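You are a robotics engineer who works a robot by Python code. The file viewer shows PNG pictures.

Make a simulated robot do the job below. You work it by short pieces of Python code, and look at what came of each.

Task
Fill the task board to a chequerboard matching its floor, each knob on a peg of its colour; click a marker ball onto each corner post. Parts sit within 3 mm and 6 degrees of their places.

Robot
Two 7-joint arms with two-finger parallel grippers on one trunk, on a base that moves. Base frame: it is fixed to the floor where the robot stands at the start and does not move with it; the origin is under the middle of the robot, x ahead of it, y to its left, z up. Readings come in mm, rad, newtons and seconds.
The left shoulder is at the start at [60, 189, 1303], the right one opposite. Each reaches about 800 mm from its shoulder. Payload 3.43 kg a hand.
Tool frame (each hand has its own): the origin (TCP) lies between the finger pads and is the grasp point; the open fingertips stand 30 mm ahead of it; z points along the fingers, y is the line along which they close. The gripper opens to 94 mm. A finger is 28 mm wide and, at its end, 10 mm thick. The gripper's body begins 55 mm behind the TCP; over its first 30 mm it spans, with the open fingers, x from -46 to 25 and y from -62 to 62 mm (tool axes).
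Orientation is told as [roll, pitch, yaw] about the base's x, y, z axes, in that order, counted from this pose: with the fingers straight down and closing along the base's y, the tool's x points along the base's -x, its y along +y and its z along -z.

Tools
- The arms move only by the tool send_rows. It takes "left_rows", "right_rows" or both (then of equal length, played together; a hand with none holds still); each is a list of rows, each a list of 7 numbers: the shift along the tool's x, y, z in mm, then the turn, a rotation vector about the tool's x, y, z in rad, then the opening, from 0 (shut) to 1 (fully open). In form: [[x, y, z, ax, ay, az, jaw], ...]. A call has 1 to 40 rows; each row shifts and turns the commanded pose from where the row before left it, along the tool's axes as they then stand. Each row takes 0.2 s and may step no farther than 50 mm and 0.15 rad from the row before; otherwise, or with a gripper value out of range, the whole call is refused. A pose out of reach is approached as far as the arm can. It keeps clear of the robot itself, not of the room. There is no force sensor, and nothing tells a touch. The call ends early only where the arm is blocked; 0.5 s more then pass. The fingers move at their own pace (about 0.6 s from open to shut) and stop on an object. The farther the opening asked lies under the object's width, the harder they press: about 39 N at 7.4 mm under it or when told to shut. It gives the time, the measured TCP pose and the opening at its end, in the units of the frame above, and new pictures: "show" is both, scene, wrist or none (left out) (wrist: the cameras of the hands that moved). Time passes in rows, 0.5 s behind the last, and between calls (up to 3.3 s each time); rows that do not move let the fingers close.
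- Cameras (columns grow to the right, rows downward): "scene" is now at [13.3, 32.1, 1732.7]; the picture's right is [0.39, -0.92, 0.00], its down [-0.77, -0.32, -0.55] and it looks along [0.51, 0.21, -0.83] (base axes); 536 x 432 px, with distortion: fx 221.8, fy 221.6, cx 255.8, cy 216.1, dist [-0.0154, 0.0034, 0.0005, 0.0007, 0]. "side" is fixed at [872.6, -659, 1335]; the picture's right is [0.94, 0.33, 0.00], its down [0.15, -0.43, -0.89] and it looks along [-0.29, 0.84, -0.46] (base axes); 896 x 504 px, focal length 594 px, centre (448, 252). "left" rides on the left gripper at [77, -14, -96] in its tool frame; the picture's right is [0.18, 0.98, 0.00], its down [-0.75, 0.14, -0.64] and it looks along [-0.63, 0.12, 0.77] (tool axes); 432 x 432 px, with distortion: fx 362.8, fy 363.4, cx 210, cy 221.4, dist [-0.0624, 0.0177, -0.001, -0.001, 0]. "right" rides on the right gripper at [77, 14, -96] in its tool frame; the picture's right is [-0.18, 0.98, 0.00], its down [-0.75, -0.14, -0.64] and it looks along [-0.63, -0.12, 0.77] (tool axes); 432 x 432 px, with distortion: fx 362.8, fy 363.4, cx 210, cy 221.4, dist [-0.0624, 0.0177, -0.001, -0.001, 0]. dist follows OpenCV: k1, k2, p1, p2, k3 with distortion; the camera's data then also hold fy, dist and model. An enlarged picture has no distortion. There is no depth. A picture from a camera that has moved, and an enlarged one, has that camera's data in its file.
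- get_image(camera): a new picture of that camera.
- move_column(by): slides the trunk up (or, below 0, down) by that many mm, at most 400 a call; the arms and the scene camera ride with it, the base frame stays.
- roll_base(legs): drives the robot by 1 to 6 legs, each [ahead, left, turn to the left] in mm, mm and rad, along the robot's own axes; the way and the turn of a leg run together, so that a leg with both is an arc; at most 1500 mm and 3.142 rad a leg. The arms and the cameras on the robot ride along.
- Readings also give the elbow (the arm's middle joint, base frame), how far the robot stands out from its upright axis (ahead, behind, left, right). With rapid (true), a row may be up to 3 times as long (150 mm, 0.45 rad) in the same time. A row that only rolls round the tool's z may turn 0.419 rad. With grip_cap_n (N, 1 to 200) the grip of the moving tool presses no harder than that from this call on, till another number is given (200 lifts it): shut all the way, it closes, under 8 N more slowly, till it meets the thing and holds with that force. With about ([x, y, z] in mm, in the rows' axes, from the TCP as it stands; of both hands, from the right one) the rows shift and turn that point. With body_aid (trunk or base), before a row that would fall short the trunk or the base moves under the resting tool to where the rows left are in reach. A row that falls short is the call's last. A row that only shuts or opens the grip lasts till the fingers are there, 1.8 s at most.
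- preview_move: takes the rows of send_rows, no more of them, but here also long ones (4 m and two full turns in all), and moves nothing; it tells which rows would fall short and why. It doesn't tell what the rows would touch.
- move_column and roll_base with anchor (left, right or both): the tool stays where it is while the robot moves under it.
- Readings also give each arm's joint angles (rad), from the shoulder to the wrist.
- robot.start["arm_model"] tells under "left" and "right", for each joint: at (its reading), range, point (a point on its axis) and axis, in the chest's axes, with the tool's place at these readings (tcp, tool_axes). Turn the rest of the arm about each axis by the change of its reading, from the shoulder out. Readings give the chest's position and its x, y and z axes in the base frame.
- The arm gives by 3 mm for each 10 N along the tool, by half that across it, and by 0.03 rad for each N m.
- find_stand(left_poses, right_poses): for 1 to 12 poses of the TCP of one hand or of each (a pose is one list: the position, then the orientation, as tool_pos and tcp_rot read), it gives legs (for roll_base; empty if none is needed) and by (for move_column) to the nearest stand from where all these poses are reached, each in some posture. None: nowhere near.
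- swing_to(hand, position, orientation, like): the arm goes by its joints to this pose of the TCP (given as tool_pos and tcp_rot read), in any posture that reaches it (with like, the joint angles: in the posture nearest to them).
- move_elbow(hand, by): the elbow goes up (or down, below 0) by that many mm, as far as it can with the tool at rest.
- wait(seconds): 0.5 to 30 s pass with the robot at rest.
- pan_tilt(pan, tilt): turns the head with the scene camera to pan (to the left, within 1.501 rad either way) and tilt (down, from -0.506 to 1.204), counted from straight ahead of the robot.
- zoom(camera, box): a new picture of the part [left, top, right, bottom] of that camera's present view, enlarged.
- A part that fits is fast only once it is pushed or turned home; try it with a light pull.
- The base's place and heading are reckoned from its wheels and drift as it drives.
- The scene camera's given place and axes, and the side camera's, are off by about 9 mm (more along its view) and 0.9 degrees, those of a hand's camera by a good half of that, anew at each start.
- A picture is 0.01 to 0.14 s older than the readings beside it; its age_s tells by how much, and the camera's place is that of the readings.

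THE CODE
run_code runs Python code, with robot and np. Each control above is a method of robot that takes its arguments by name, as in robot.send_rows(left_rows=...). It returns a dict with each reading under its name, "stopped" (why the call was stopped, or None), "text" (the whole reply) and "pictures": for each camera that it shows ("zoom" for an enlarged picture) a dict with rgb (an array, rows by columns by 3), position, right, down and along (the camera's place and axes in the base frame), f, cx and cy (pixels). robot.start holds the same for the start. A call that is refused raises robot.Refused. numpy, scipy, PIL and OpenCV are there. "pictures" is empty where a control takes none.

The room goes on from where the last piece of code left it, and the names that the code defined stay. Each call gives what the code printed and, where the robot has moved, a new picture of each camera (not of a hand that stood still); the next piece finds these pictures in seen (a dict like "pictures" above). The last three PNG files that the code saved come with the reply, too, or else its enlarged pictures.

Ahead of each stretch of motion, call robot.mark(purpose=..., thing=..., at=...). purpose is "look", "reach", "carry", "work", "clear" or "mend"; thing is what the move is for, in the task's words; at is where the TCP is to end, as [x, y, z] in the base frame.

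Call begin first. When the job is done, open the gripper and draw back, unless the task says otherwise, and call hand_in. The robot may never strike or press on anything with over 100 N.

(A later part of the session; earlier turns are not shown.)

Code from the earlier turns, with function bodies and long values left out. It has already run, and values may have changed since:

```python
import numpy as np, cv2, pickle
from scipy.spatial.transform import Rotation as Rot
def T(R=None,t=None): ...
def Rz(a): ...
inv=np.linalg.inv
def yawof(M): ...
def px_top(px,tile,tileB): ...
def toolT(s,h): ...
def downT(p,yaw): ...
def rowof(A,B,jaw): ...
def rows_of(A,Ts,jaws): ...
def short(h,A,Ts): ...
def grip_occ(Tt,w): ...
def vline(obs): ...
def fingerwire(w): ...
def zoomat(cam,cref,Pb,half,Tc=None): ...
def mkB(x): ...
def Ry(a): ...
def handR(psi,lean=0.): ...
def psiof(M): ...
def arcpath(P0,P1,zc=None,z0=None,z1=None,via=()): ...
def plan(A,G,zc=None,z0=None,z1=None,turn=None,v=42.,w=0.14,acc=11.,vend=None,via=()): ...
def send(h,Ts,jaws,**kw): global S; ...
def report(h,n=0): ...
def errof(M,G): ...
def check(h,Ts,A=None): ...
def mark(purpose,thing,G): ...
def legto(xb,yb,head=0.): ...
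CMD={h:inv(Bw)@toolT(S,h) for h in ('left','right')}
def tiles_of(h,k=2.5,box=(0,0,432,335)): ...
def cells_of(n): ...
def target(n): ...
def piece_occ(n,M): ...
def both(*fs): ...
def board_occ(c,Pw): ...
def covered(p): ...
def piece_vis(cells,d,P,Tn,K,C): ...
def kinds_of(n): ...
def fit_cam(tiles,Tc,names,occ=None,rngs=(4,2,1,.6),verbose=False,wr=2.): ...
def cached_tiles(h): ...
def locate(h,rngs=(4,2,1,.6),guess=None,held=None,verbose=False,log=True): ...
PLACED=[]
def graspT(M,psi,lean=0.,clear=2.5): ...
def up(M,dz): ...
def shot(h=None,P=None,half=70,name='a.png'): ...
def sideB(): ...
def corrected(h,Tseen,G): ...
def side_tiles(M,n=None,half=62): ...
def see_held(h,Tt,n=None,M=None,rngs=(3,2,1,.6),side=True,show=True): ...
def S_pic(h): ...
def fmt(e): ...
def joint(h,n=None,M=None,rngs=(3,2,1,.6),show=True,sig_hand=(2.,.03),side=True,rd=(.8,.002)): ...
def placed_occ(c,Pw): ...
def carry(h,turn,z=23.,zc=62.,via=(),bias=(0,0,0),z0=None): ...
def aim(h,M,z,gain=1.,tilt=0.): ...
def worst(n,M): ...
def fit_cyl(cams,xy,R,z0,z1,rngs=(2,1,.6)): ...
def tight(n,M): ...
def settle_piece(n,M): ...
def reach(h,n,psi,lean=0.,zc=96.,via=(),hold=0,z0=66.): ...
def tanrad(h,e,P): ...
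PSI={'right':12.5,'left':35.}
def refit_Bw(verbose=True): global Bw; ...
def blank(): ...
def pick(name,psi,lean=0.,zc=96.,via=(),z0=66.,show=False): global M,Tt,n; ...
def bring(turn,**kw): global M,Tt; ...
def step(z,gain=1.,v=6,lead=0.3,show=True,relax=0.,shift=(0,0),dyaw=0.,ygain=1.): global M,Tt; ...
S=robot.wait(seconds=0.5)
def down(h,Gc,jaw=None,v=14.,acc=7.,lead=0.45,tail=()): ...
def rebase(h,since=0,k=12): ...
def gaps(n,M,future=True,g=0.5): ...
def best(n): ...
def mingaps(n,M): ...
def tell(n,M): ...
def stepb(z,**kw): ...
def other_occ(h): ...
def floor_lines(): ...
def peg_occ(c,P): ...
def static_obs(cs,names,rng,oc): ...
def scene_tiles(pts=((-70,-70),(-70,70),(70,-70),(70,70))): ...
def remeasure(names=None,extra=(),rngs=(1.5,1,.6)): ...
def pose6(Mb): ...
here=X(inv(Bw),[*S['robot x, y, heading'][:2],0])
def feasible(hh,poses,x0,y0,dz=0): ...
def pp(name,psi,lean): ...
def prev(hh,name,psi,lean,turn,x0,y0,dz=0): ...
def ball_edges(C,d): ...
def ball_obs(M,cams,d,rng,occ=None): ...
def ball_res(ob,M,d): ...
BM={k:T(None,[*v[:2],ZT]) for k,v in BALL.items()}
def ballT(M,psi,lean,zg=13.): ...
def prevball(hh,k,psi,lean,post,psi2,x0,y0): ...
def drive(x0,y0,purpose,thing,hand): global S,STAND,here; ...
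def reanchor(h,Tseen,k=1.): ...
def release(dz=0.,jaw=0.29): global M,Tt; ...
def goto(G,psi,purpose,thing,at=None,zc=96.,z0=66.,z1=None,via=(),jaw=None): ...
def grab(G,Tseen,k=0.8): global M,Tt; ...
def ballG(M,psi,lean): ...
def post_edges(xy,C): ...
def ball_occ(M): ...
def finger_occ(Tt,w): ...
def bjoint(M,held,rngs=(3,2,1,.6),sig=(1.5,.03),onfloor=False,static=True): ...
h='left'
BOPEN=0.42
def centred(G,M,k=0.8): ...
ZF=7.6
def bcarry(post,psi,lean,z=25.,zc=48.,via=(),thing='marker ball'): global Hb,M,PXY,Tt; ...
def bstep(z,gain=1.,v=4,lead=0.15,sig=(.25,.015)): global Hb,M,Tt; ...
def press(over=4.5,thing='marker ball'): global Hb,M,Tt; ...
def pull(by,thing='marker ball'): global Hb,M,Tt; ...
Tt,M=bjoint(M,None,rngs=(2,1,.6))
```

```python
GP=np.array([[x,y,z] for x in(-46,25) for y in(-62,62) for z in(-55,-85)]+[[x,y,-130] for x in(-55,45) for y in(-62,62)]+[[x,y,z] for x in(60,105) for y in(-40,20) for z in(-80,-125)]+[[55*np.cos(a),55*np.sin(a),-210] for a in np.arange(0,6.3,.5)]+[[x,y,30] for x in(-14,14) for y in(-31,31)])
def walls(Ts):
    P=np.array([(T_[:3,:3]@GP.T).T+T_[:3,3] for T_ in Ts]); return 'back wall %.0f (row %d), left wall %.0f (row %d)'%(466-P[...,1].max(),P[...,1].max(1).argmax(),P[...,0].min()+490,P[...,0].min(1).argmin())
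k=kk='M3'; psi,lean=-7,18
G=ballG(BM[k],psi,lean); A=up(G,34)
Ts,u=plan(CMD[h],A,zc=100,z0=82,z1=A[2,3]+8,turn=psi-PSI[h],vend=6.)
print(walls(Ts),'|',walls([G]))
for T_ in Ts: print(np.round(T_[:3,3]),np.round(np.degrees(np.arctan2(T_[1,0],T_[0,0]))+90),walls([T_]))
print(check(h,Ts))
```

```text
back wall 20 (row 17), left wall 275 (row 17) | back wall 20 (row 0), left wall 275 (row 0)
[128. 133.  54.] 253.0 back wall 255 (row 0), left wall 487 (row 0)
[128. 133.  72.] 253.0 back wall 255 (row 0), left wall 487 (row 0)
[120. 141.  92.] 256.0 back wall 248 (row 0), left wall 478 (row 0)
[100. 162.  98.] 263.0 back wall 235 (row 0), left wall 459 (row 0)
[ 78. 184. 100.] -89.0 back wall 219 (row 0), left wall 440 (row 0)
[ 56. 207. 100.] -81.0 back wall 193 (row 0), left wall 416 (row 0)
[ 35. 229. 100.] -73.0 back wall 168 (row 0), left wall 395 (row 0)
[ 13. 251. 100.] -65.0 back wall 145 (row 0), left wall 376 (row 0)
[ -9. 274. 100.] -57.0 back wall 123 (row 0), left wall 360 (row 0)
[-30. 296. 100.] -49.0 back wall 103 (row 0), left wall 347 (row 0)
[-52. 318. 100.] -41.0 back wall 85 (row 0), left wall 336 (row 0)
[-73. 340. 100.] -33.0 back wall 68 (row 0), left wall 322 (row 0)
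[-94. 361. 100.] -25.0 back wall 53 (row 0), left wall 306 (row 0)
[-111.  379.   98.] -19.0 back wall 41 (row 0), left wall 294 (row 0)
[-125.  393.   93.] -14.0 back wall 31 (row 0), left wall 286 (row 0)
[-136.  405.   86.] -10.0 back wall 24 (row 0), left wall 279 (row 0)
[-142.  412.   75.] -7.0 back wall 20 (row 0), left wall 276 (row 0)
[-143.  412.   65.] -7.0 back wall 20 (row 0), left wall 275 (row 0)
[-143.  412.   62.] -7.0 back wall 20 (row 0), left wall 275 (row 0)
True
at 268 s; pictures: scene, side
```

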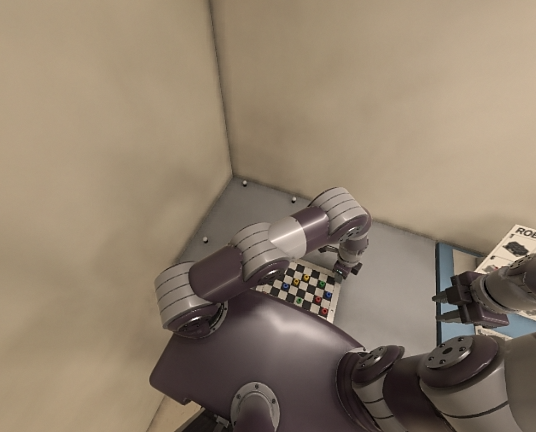

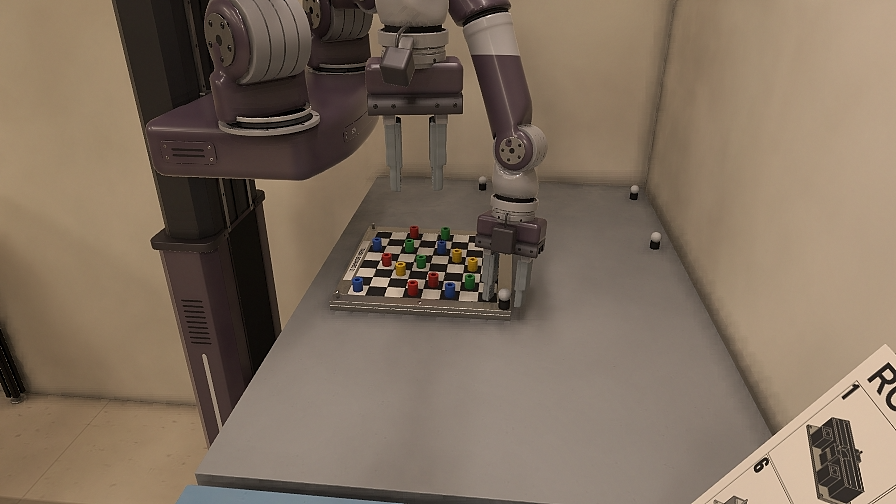

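```python
ok=goto(A,psi,'reach','second marker ball',G,zc=100,z0=82,jaw=BOPEN)
Tt,M=bjoint(BM[k],None,rngs=(5,3,2,1,.6),onfloor=True,static=False)
print(S['left_joint angles'])
```

```text
t=272.1 left rows=19 read-cmd [-0.27 -1.27 -0.36] [-0.05  0.12 -0.13] grip 39.7 chest z 1243.0
  fit: static (0, None) hand (61, 0.08) side (46, 0.2) sd [0.14 0.07 0.11] [0.1 0.1]; tool-cmd [-0.23  0.78 -0.41] rot [-0.04  0.1  -0.13]; tool-read [ 0.04  2.05 -0.05]
  marker base [-142.36  416.95  -10.28] axis tilt x,y [ 0.  -0.1] sphere in hand [11.45 -0.56 48.1 ] tool z 61.52 grip 39.7
[-0.124, 1.546, -0.173, 0.929, 0.002, 0.525, -0.007]
at 272 s; pictures: scene, left, side, a.png
```

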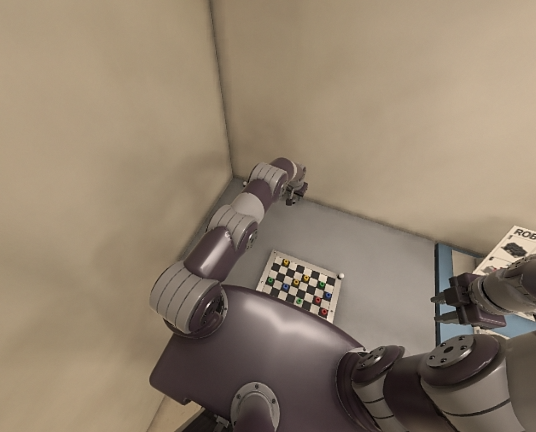

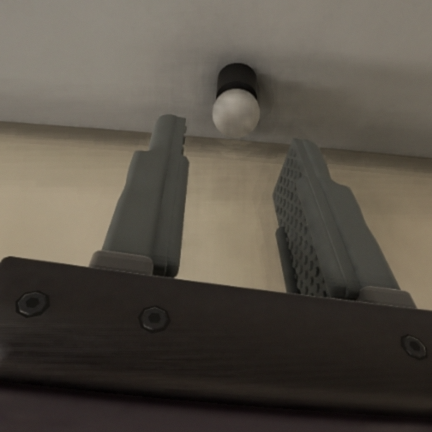

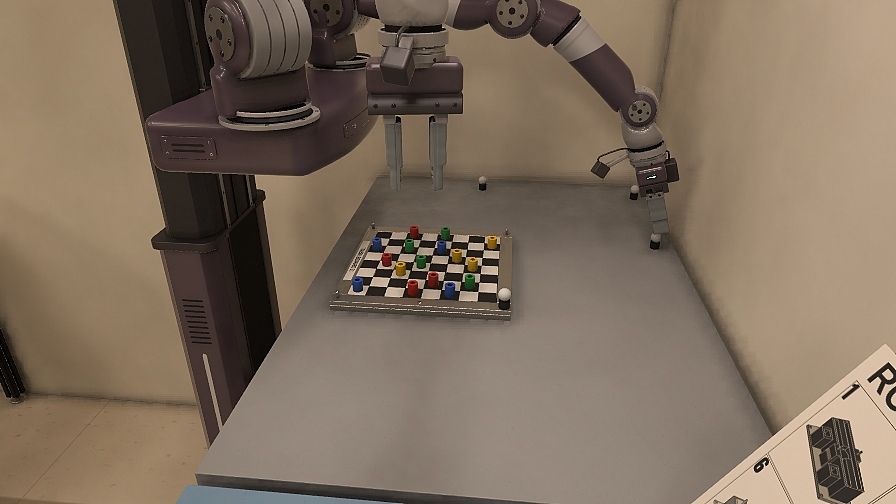

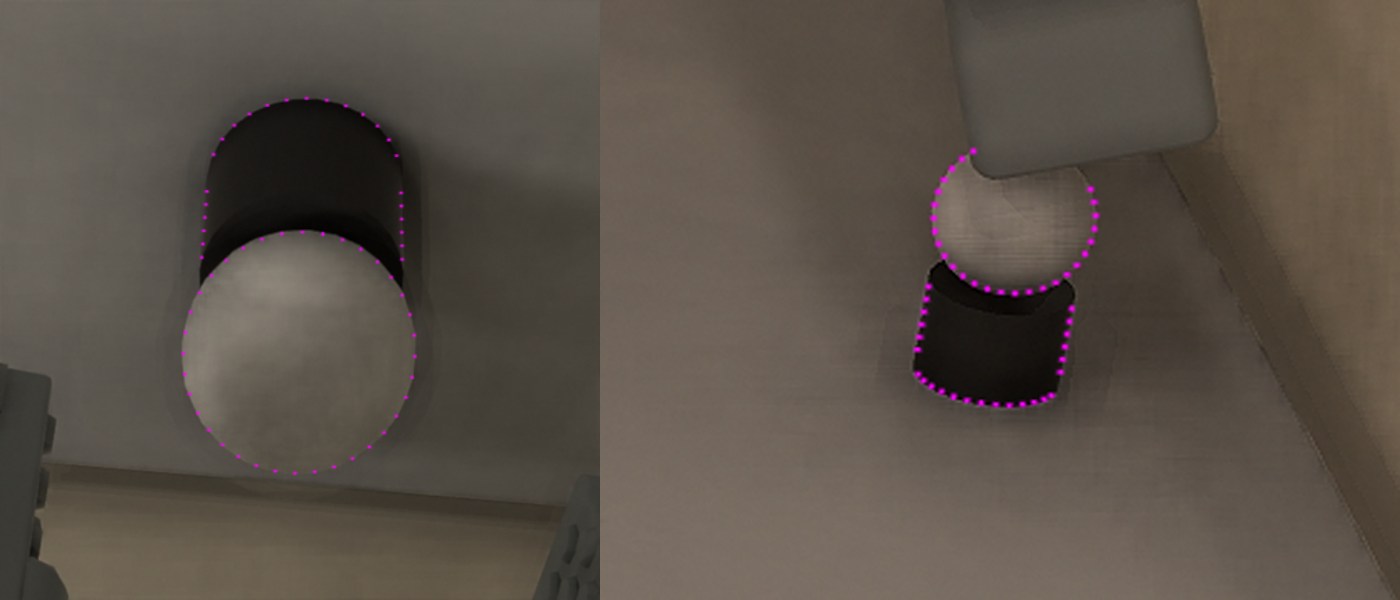

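```python
down(h,centred(G,M),v=12,acc=5)
Tt,M=bjoint(BM[k],None,onfloor=True,static=False)
```

```text
t=273.6 left rows=6 read-cmd [-0.17  0.02 -0.23] [-0.05  0.12 -0.13] grip 39.7 chest z 1243.0
  fit: static (0, None) hand (61, 0.1) side (0, None) sd [0.15 0.15 0.15] [0.1 0.1]; tool-cmd [-0.51  0.46 -0.85] rot [-0.07  0.11 -0.13]; tool-read [-0.34  0.44 -0.62]
  marker base [-142.45  417.25   -9.92] axis tilt x,y [ 0. -0.] sphere in hand [-0.75 -0.59 15.43] tool z 27.05 grip 39.7
at 274 s; pictures: scene, left, side, a.png
```

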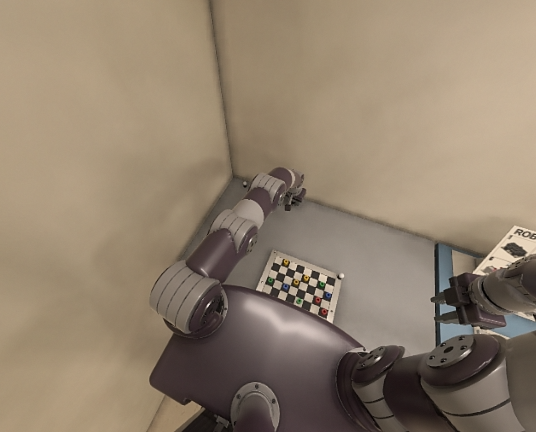

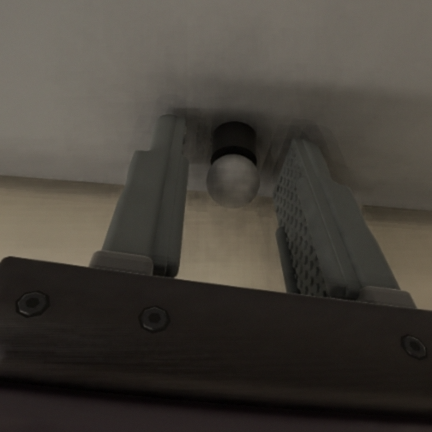

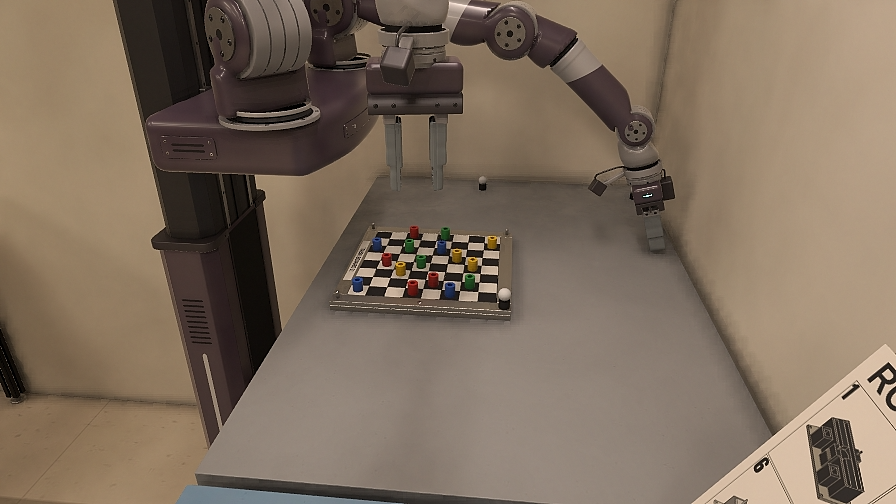

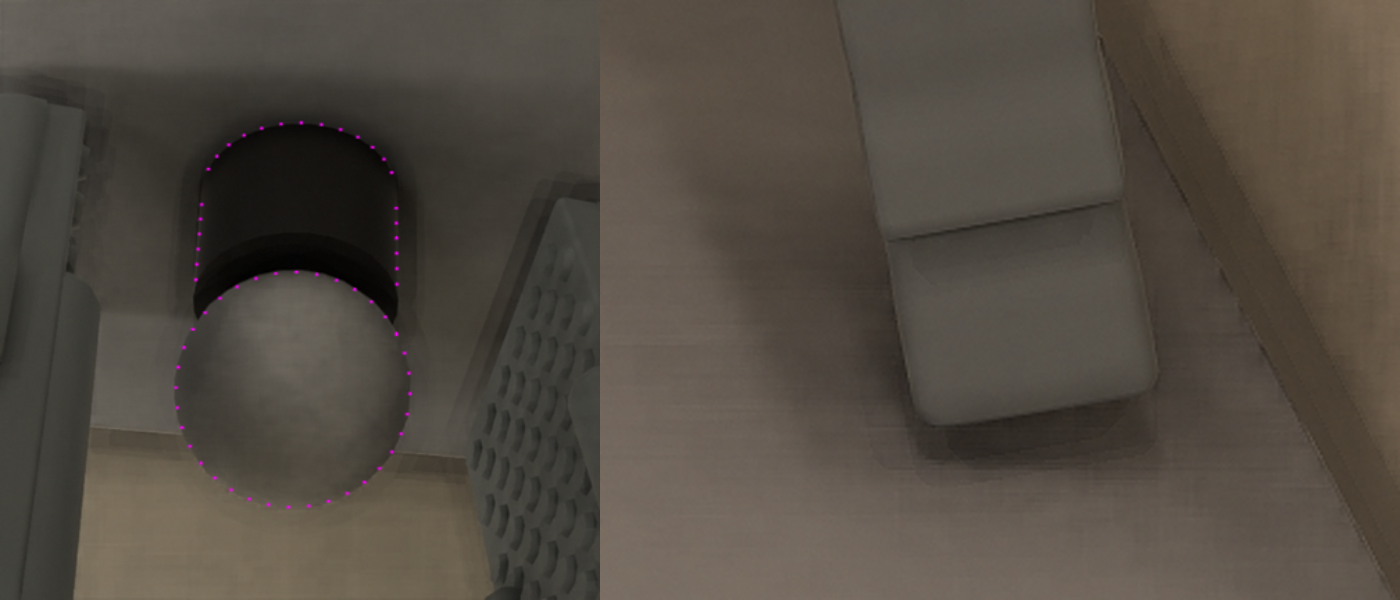

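```python
send(h,[CMD[h]],0.)
Hb=inv(Tt)@M; Hb[1,3]+=0.2
Tt,M=bjoint(None,Hb,sig=(.7,.04),static=False); Hb=inv(Tt)@M
print(np.round(Hb,3))
```

```text
t=274.2 left rows=1 read-cmd [-0.17  0.02 -0.23] [-0.17  0.13 -0.13] grip 17.6 chest z 1243.0
  fit: static (0, None) hand (33, 0.05) side (8, 0.24) sd [0.93 0.41 0.5 ] [0.8 0.6]; tool-cmd [-0.84 -1.14  0.5 ] rot [-0.17  0.13 -0.13]; tool-read [-0.67 -1.16  0.73]
  marker base [-142.92  415.18   -7.94] axis tilt x,y [ 0.3 -1.4] sphere in hand [-0.02 -0.7  14.53] tool z 28.40 grip 17.6
[[-0.117 -0.952 -0.283  6.363]
 [-0.992  0.124 -0.007 -0.543]
 [ 0.042  0.28  -0.959 36.123]
 [ 0.     0.     0.     1.   ]]
at 274 s; pictures: scene, left, side, a.png
```

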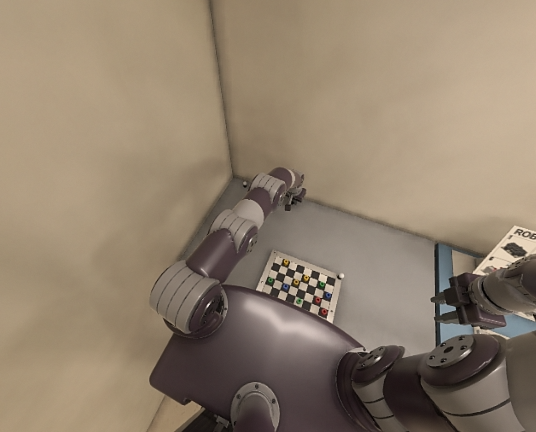

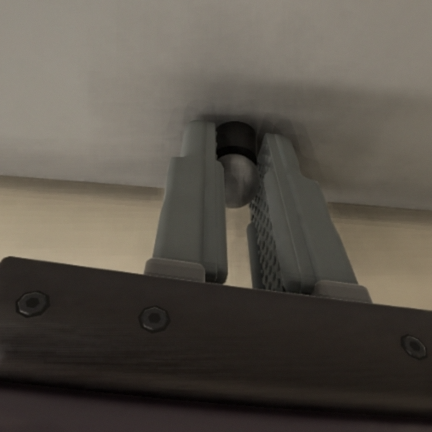

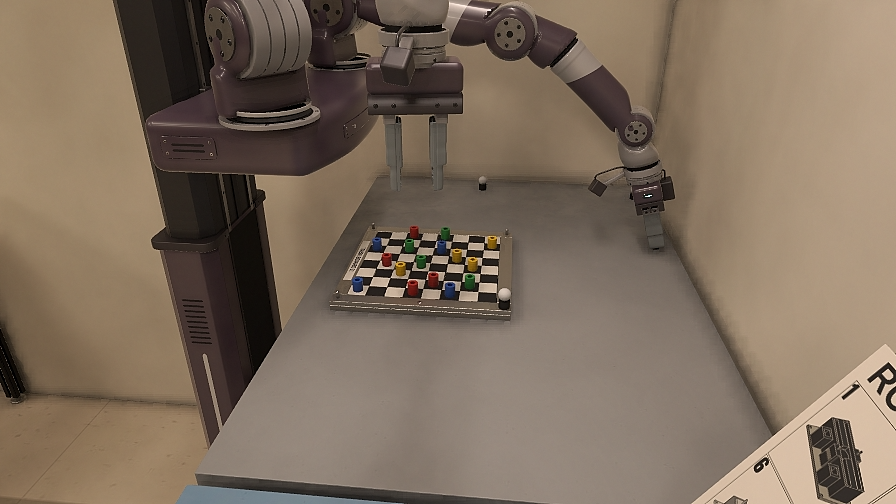

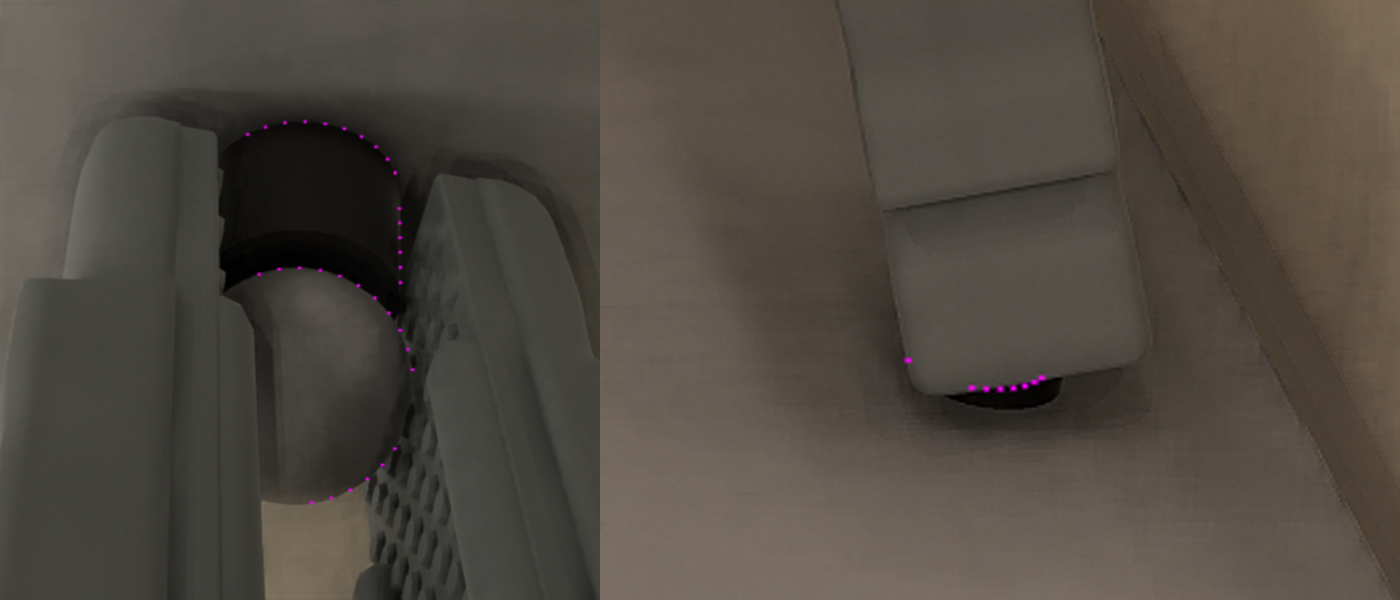

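```python
Tt=T(Rot.from_rotvec(np.radians([-0.17,0.13,-0.13])).as_matrix()@CMD[h][:3,:3],CMD[h][:3,3]+[-0.51,0.46,-0.85])
M=T(None,[-142.45,417.25,-9.92]); Hb=inv(Tt)@M; Hb[1,3]+=0.2
print(np.round(Hb,3))
# check the way
post=(-1,1); psi2=73
R=Rz(np.radians(psi2-PSI[h]))@CMD[h][:3,:3]; G2=T(R,np.r_[-132,132,25]-R@Hb[:3,3]); dz=G2[2,3]-25
Ts,u=plan(CMD[h],G2,zc=44+dz,z0=2+dz,z1=33+dz,turn=psi2-PSI[h],v=32,w=0.12,acc=7,vend=6.)
for T_ in Ts: print(np.round((T_@Hb)[:3,3]),np.round(np.degrees(np.arctan2(T_[1,0],T_[0,0]))+90),walls([T_]))
print(check(h,Ts))
```

```text
[[-0.119 -0.945 -0.306  6.1  ]
 [-0.992  0.124  0.002 -0.43 ]
 [ 0.036  0.304 -0.952 36.869]
 [ 0.     0.     0.     1.   ]]
[-142.  417.   -5.] -7.0 back wall 20 (row 0), left wall 275 (row 0)
[-142.  417.    5.] -7.0 back wall 21 (row 0), left wall 275 (row 0)
[-142.  410.   20.] -5.0 back wall 29 (row 0), left wall 278 (row 0)
[-141.  393.   34.] -0.0 back wall 52 (row 0), left wall 286 (row 0)
[-141.  371.   42.] 6.0 back wall 68 (row 0), left wall 285 (row 0)
[-140.  347.   44.] 13.0 back wall 85 (row 0), left wall 284 (row 0)
[-139.  323.   44.] 20.0 back wall 102 (row 0), left wall 285 (row 0)
[-138.  300.   44.] 26.0 back wall 120 (row 0), left wall 286 (row 0)
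[-138.  276.   44.] 33.0 back wall 139 (row 0), left wall 288 (row 0)
[-137.  252.   44.] 40.0 back wall 158 (row 0), left wall 292 (row 0)
[-136.  229.   44.] 46.0 back wall 178 (row 0), left wall 295 (row 0)
[-135.  205.   44.] 53.0 back wall 200 (row 0), left wall 300 (row 0)
[-134.  181.   43.] 59.0 back wall 221 (row 0), left wall 306 (row 0)
[-133.  161.   42.] 65.0 back wall 240 (row 0), left wall 311 (row 0)
[-133.  146.   40.] 69.0 back wall 255 (row 0), left wall 315 (row 0)
[-132.  134.   36.] 72.0 back wall 266 (row 0), left wall 319 (row 0)
[-132.  132.   28.] 73.0 back wall 269 (row 0), left wall 320 (row 0)
[-132.  132.   25.] 73.0 back wall 269 (row 0), left wall 320 (row 0)
True
at 274 s; pictures: scene, side
```

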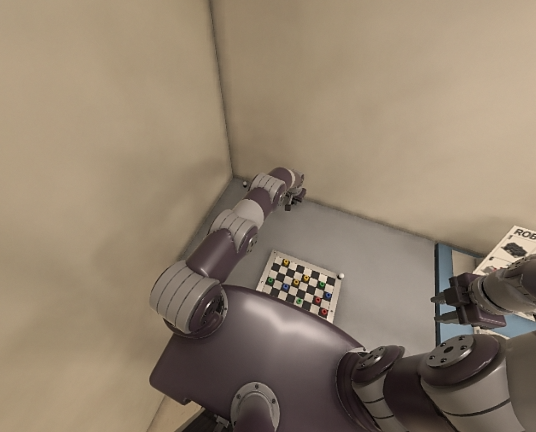

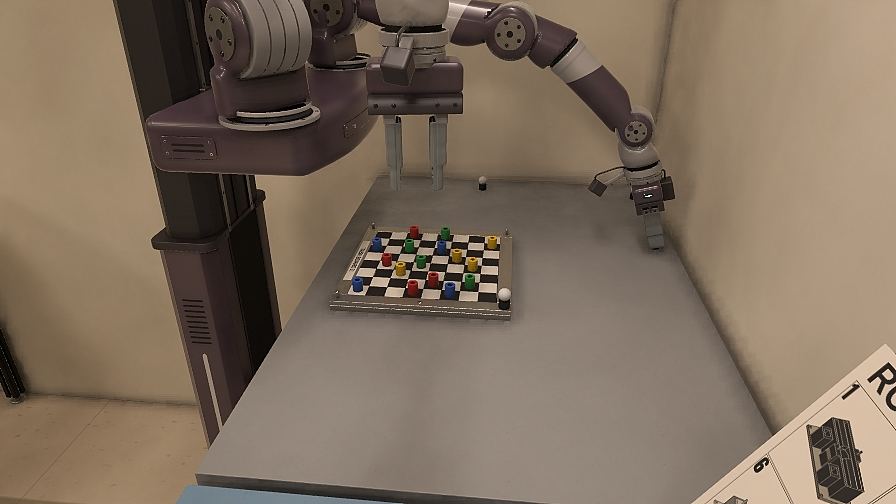

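```python
bcarry((-1,1),73,18,z=24,zc=44,thing='second marker ball to the far-left post')
```

```text
t=278.3 left rows=18 read-cmd [-0.08 -1.09 -0.88] [-0.28 -0.16 -0.22] grip 17.6 chest z 1241.5
  fit: static (15, 0.04) hand (34, 0.03) side (25, 0.03) sd [0.13 0.31 0.22] [0.7 0.5]; tool-cmd [-1.17 -0.65 -0.91] rot [-0.28 -0.16 -0.27]; tool-read [-1.09  0.44 -0.03]
  marker base [-132.53  131.25   21.91] axis tilt x,y [1.4 0. ] sphere in hand [ 0.53 -0.73 16.23] tool z 60.04 grip 17.6
base-post [-0.53 -0.75] [-0.456, 0.78, 0.6, 1.651, -1.101, 0.344, 2.803]
at 278 s; pictures: scene, left, side, a.png
```

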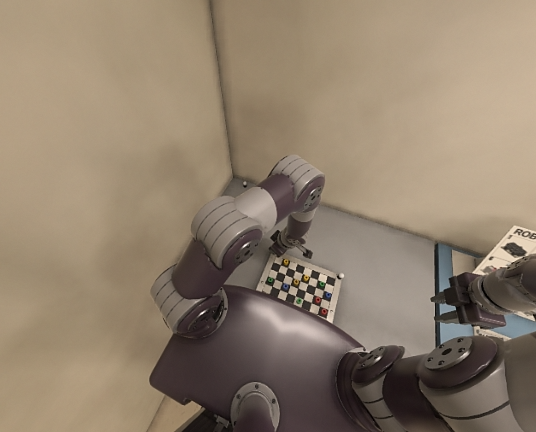

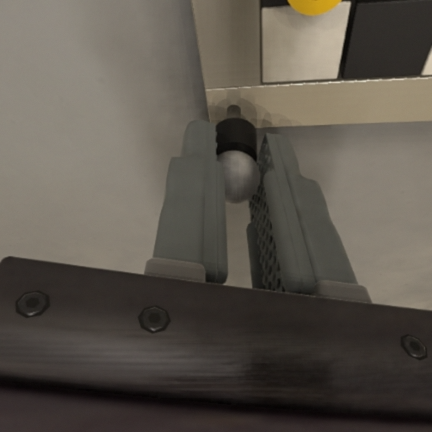

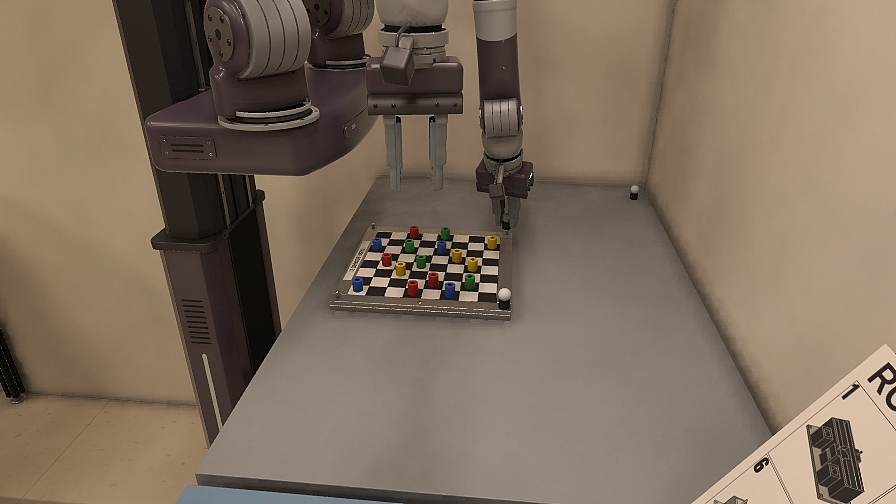

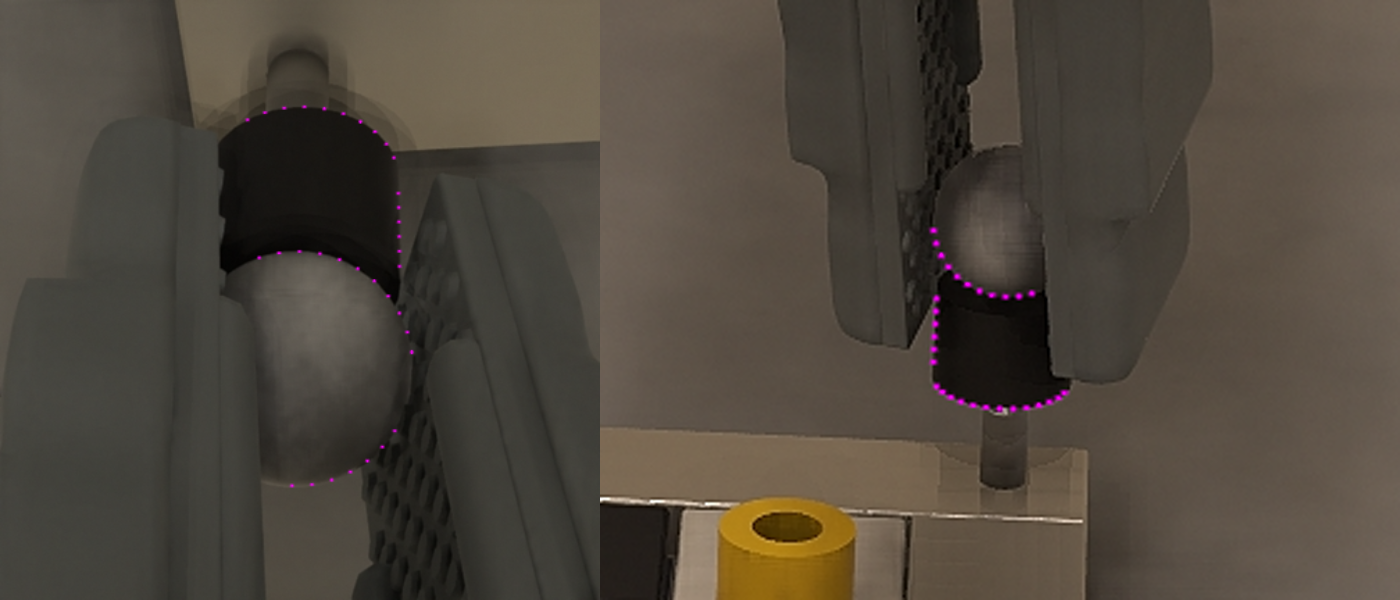

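```python
mark('carry','second marker ball onto the far-left post',up(CMD[h],ZF-M[2,3]))
bstep(13,gain=0.8)
```

```text
t=279.3 left rows=4 read-cmd [0.15 0.72 1.42] [-0.35 -0.2  -0.21] grip 17.6 chest z 1241.5
  fit: static (27, 0.07) hand (34, 0.04) side (25, 0.03) sd [0.13 0.23 0.17] [0.5 0.4]; tool-cmd [-1.07 -0.23  1.39] rot [-0.37 -0.21 -0.3 ]; tool-read [-1.22 -0.96 -0.03]
  marker base [-131.97  132.25   15.2 ] axis tilt x,y [1.2 0. ] sphere in hand [ 0.51 -0.72 16.34] tool z 53.43 grip 17.6
base-post [0.03 0.25]
at 279 s; pictures: scene, left, side, a.png
```

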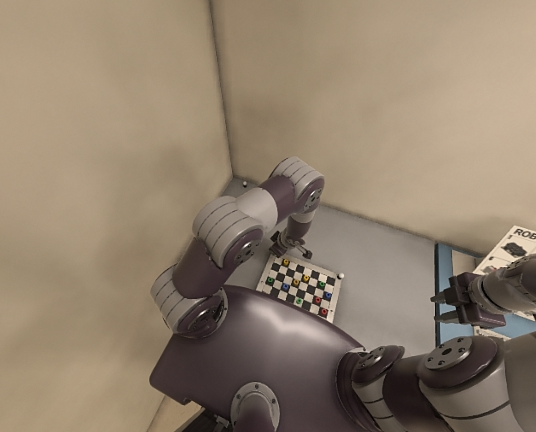

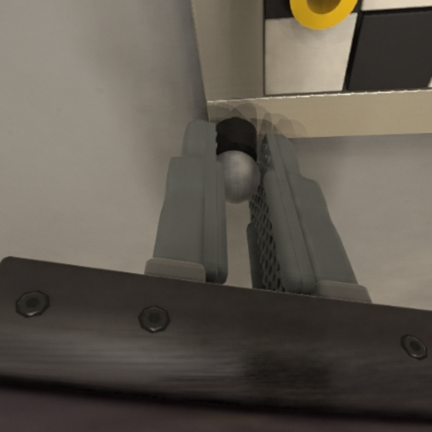

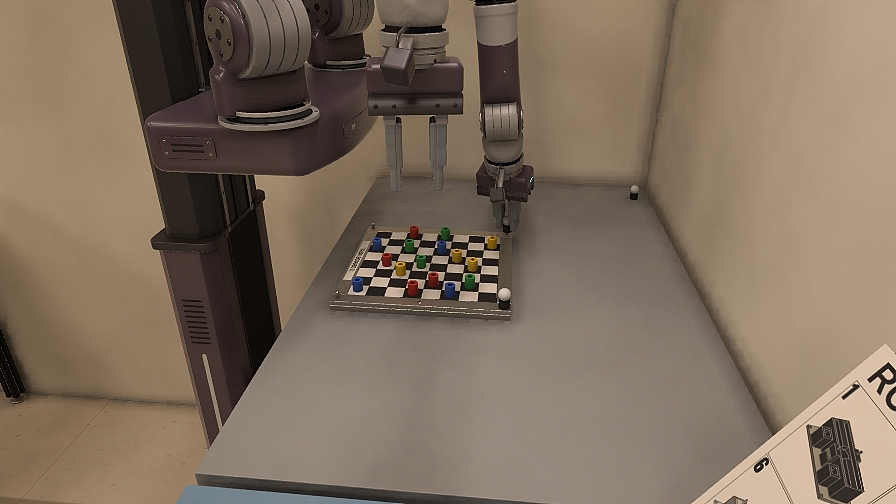

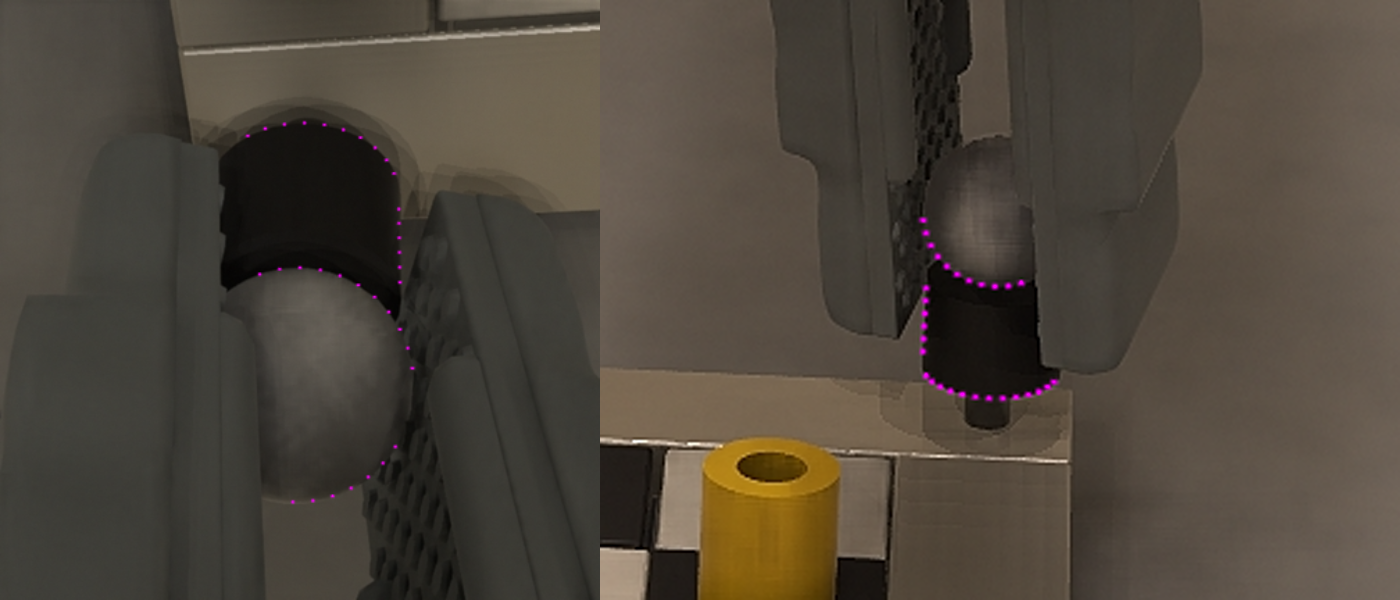

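```python
press(6.2,'second marker ball')
```

```text
t=281.0 left rows=8 read-cmd [-0.37 -0.18  6.97] [ 0.17  0.18 -0.04] grip 17.6 chest z 1240.4
  fit: static (44, 0.06) hand (34, 0.06) side (25, 0.05) sd [0.14 0.27 0.19] [0.6 0.5]; tool-cmd [-0.5  -0.88  6.89] rot [ 0.16  0.16 -0.18]; tool-read [-0.13 -0.69 -0.07]
  marker base [-131.72  131.93    8.14] axis tilt x,y [ 1.3 -0.4] sphere in hand [ 0.39 -0.69 16.55] tool z 46.49 grip 17.6
base-post [ 0.28 -0.07]
at 281 s; pictures: scene, left, side, a.png
```

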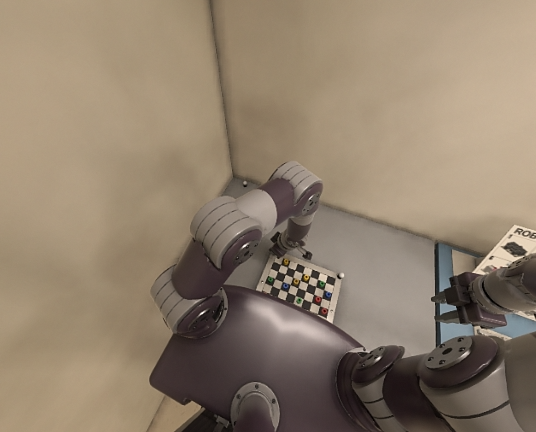

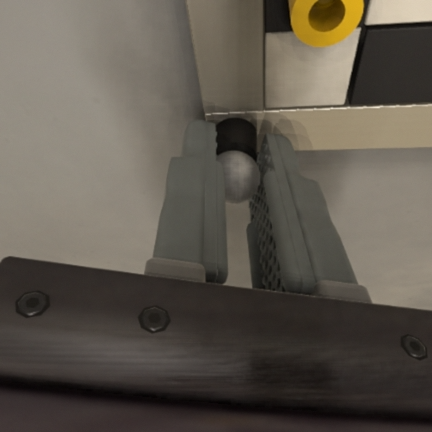

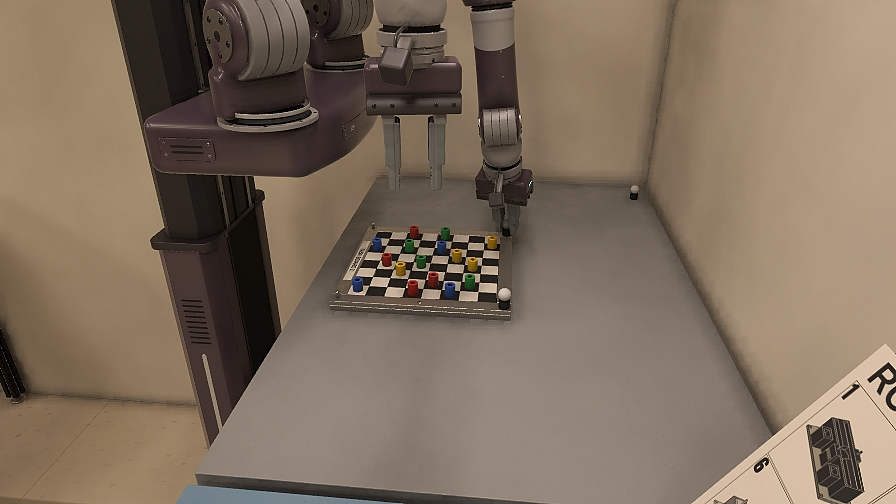

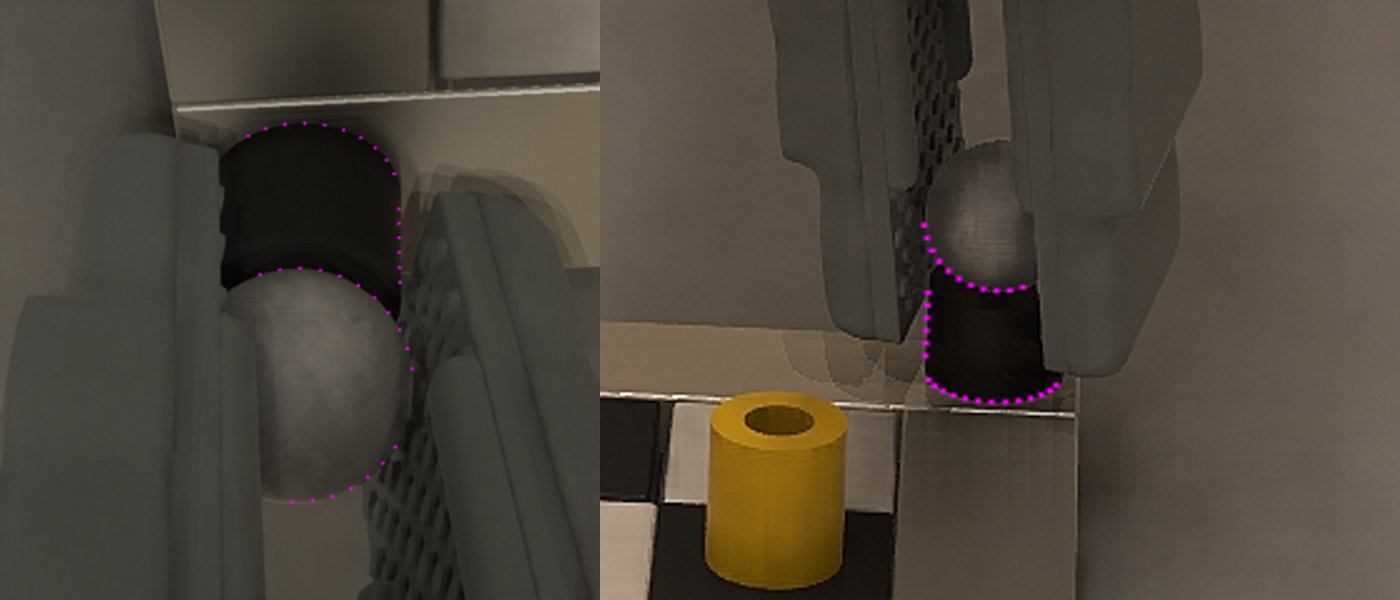

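```python
pull(8.2,'second marker ball')
```

```text
t=282.4 left rows=6 read-cmd [-1.2   0.21  1.47] [-0.05  0.01 -0.05] grip 17.6 chest z 1240.5
  fit: static (35, 0.06) hand (34, 0.04) side (25, 0.06) sd [0.13 0.27 0.19] [0.6 0.4]; tool-cmd [-0.93 -0.32  1.1 ] rot [-0.06 -0.   -0.16]; tool-read [ 0.28 -0.53 -0.36]
  marker base [-132.12  132.3    10.41] axis tilt x,y [ 0.9 -0.1] sphere in hand [ 0.29 -0.63 16.7 ] tool z 48.90 grip 17.6
base-post [-0.12  0.3 ]
at 282 s; pictures: scene, side, a.png
```

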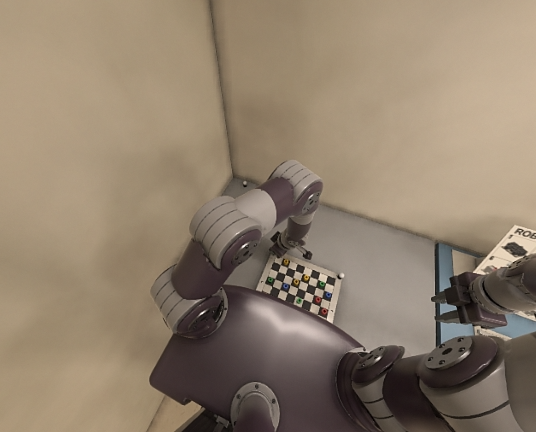

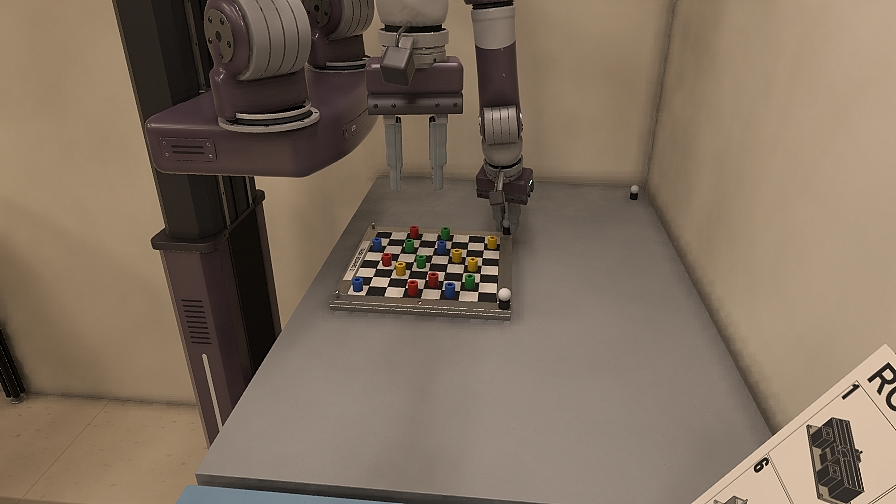

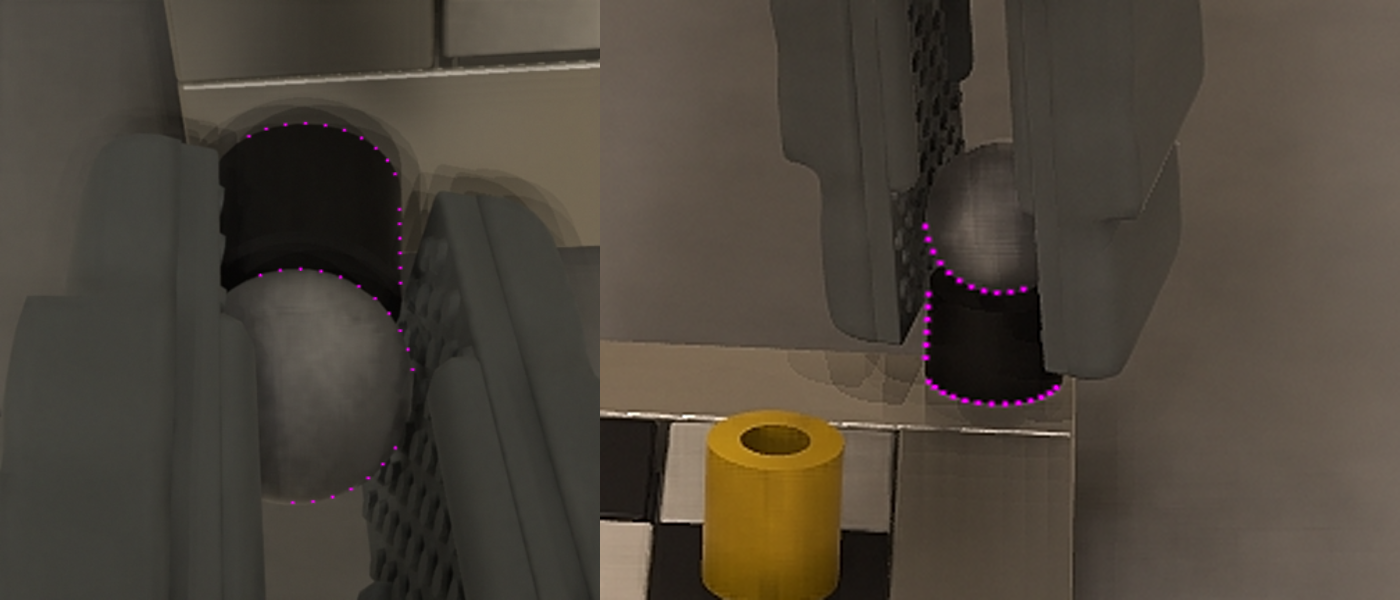

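```python
G=up(CMD[h],21.5-M[2,3]); mark('work','second marker ball (lift clear to press again)',G)
Ts,u=plan(CMD[h],G,v=6,acc=4); send(h,Ts,0.)
Tt,M=bjoint(None,Hb,sig=(.25,.015)); Hb=inv(Tt)@M; print('base-post',np.round(M[:2,3]-PXY,2))
```

```text
t=283.5 left rows=4 read-cmd [-1.15  1.33  2.48] [ 0.08  0.08 -0.03] grip 17.6 chest z 1240.5
  fit: static (10, 0.13) hand (34, 0.04) side (25, 0.04) sd [0.13 0.24 0.17] [0.5 0.4]; tool-cmd [-1.41  1.22  2.17] rot [ 0.07  0.08 -0.08]; tool-read [-0.26 -0.11 -0.31]
  marker base [-132.7   133.88   22.55] axis tilt x,y [ 1.  -0.2] sphere in hand [ 0.27 -0.57 16.74] tool z 61.06 grip 17.6
base-post [-0.7   1.88]
at 284 s; pictures: scene, left, side, a.png
```

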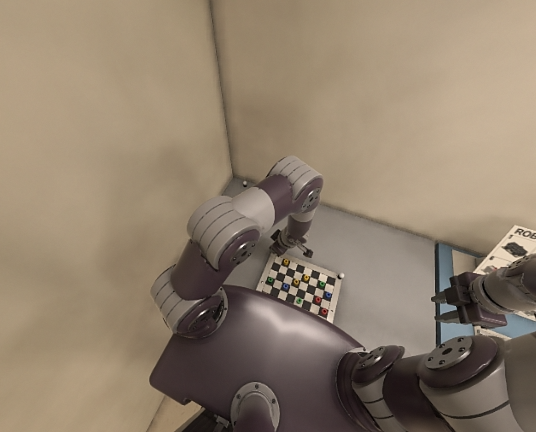

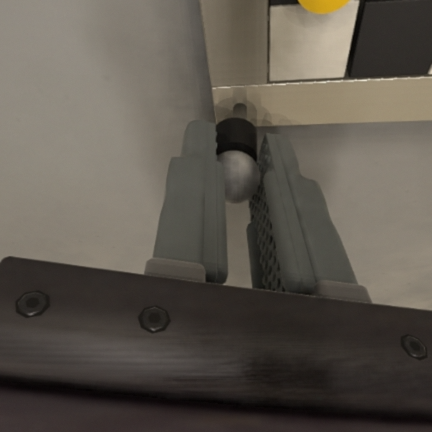

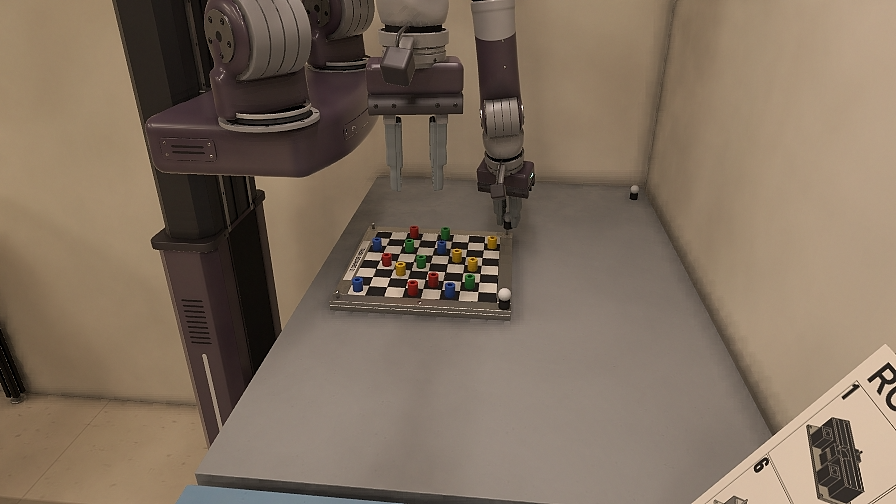

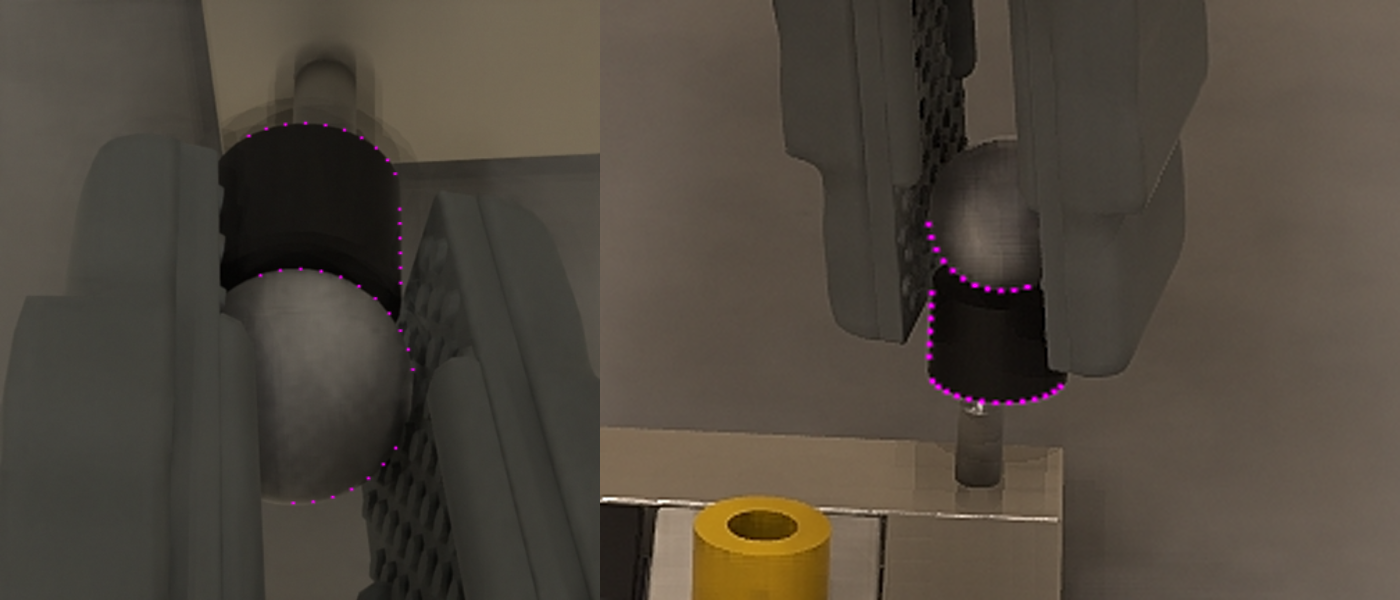

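```python
mark('work','second marker ball onto the far-left post',up(CMD[h],ZF-M[2,3]))
bstep(13,gain=0.95)
```

```text
t=284.6 left rows=4 read-cmd [-0.45  0.13  2.33] [ 0.25  0.27 -0.  ] grip 17.6 chest z 1240.1
  fit: static (34, 0.06) hand (34, 0.04) side (25, 0.05) sd [0.13 0.23 0.17] [0.5 0.4]; tool-cmd [-0.59  0.45  3.11] rot [ 0.25  0.26 -0.13]; tool-read [-0.14  0.32  0.79]
  marker base [-131.35  131.49   13.94] axis tilt x,y [ 1.1 -0.3] sphere in hand [ 0.23 -0.64 16.79] tool z 52.46 grip 17.6
base-post [ 0.65 -0.51]
at 285 s; pictures: scene, left, side, a.png
```

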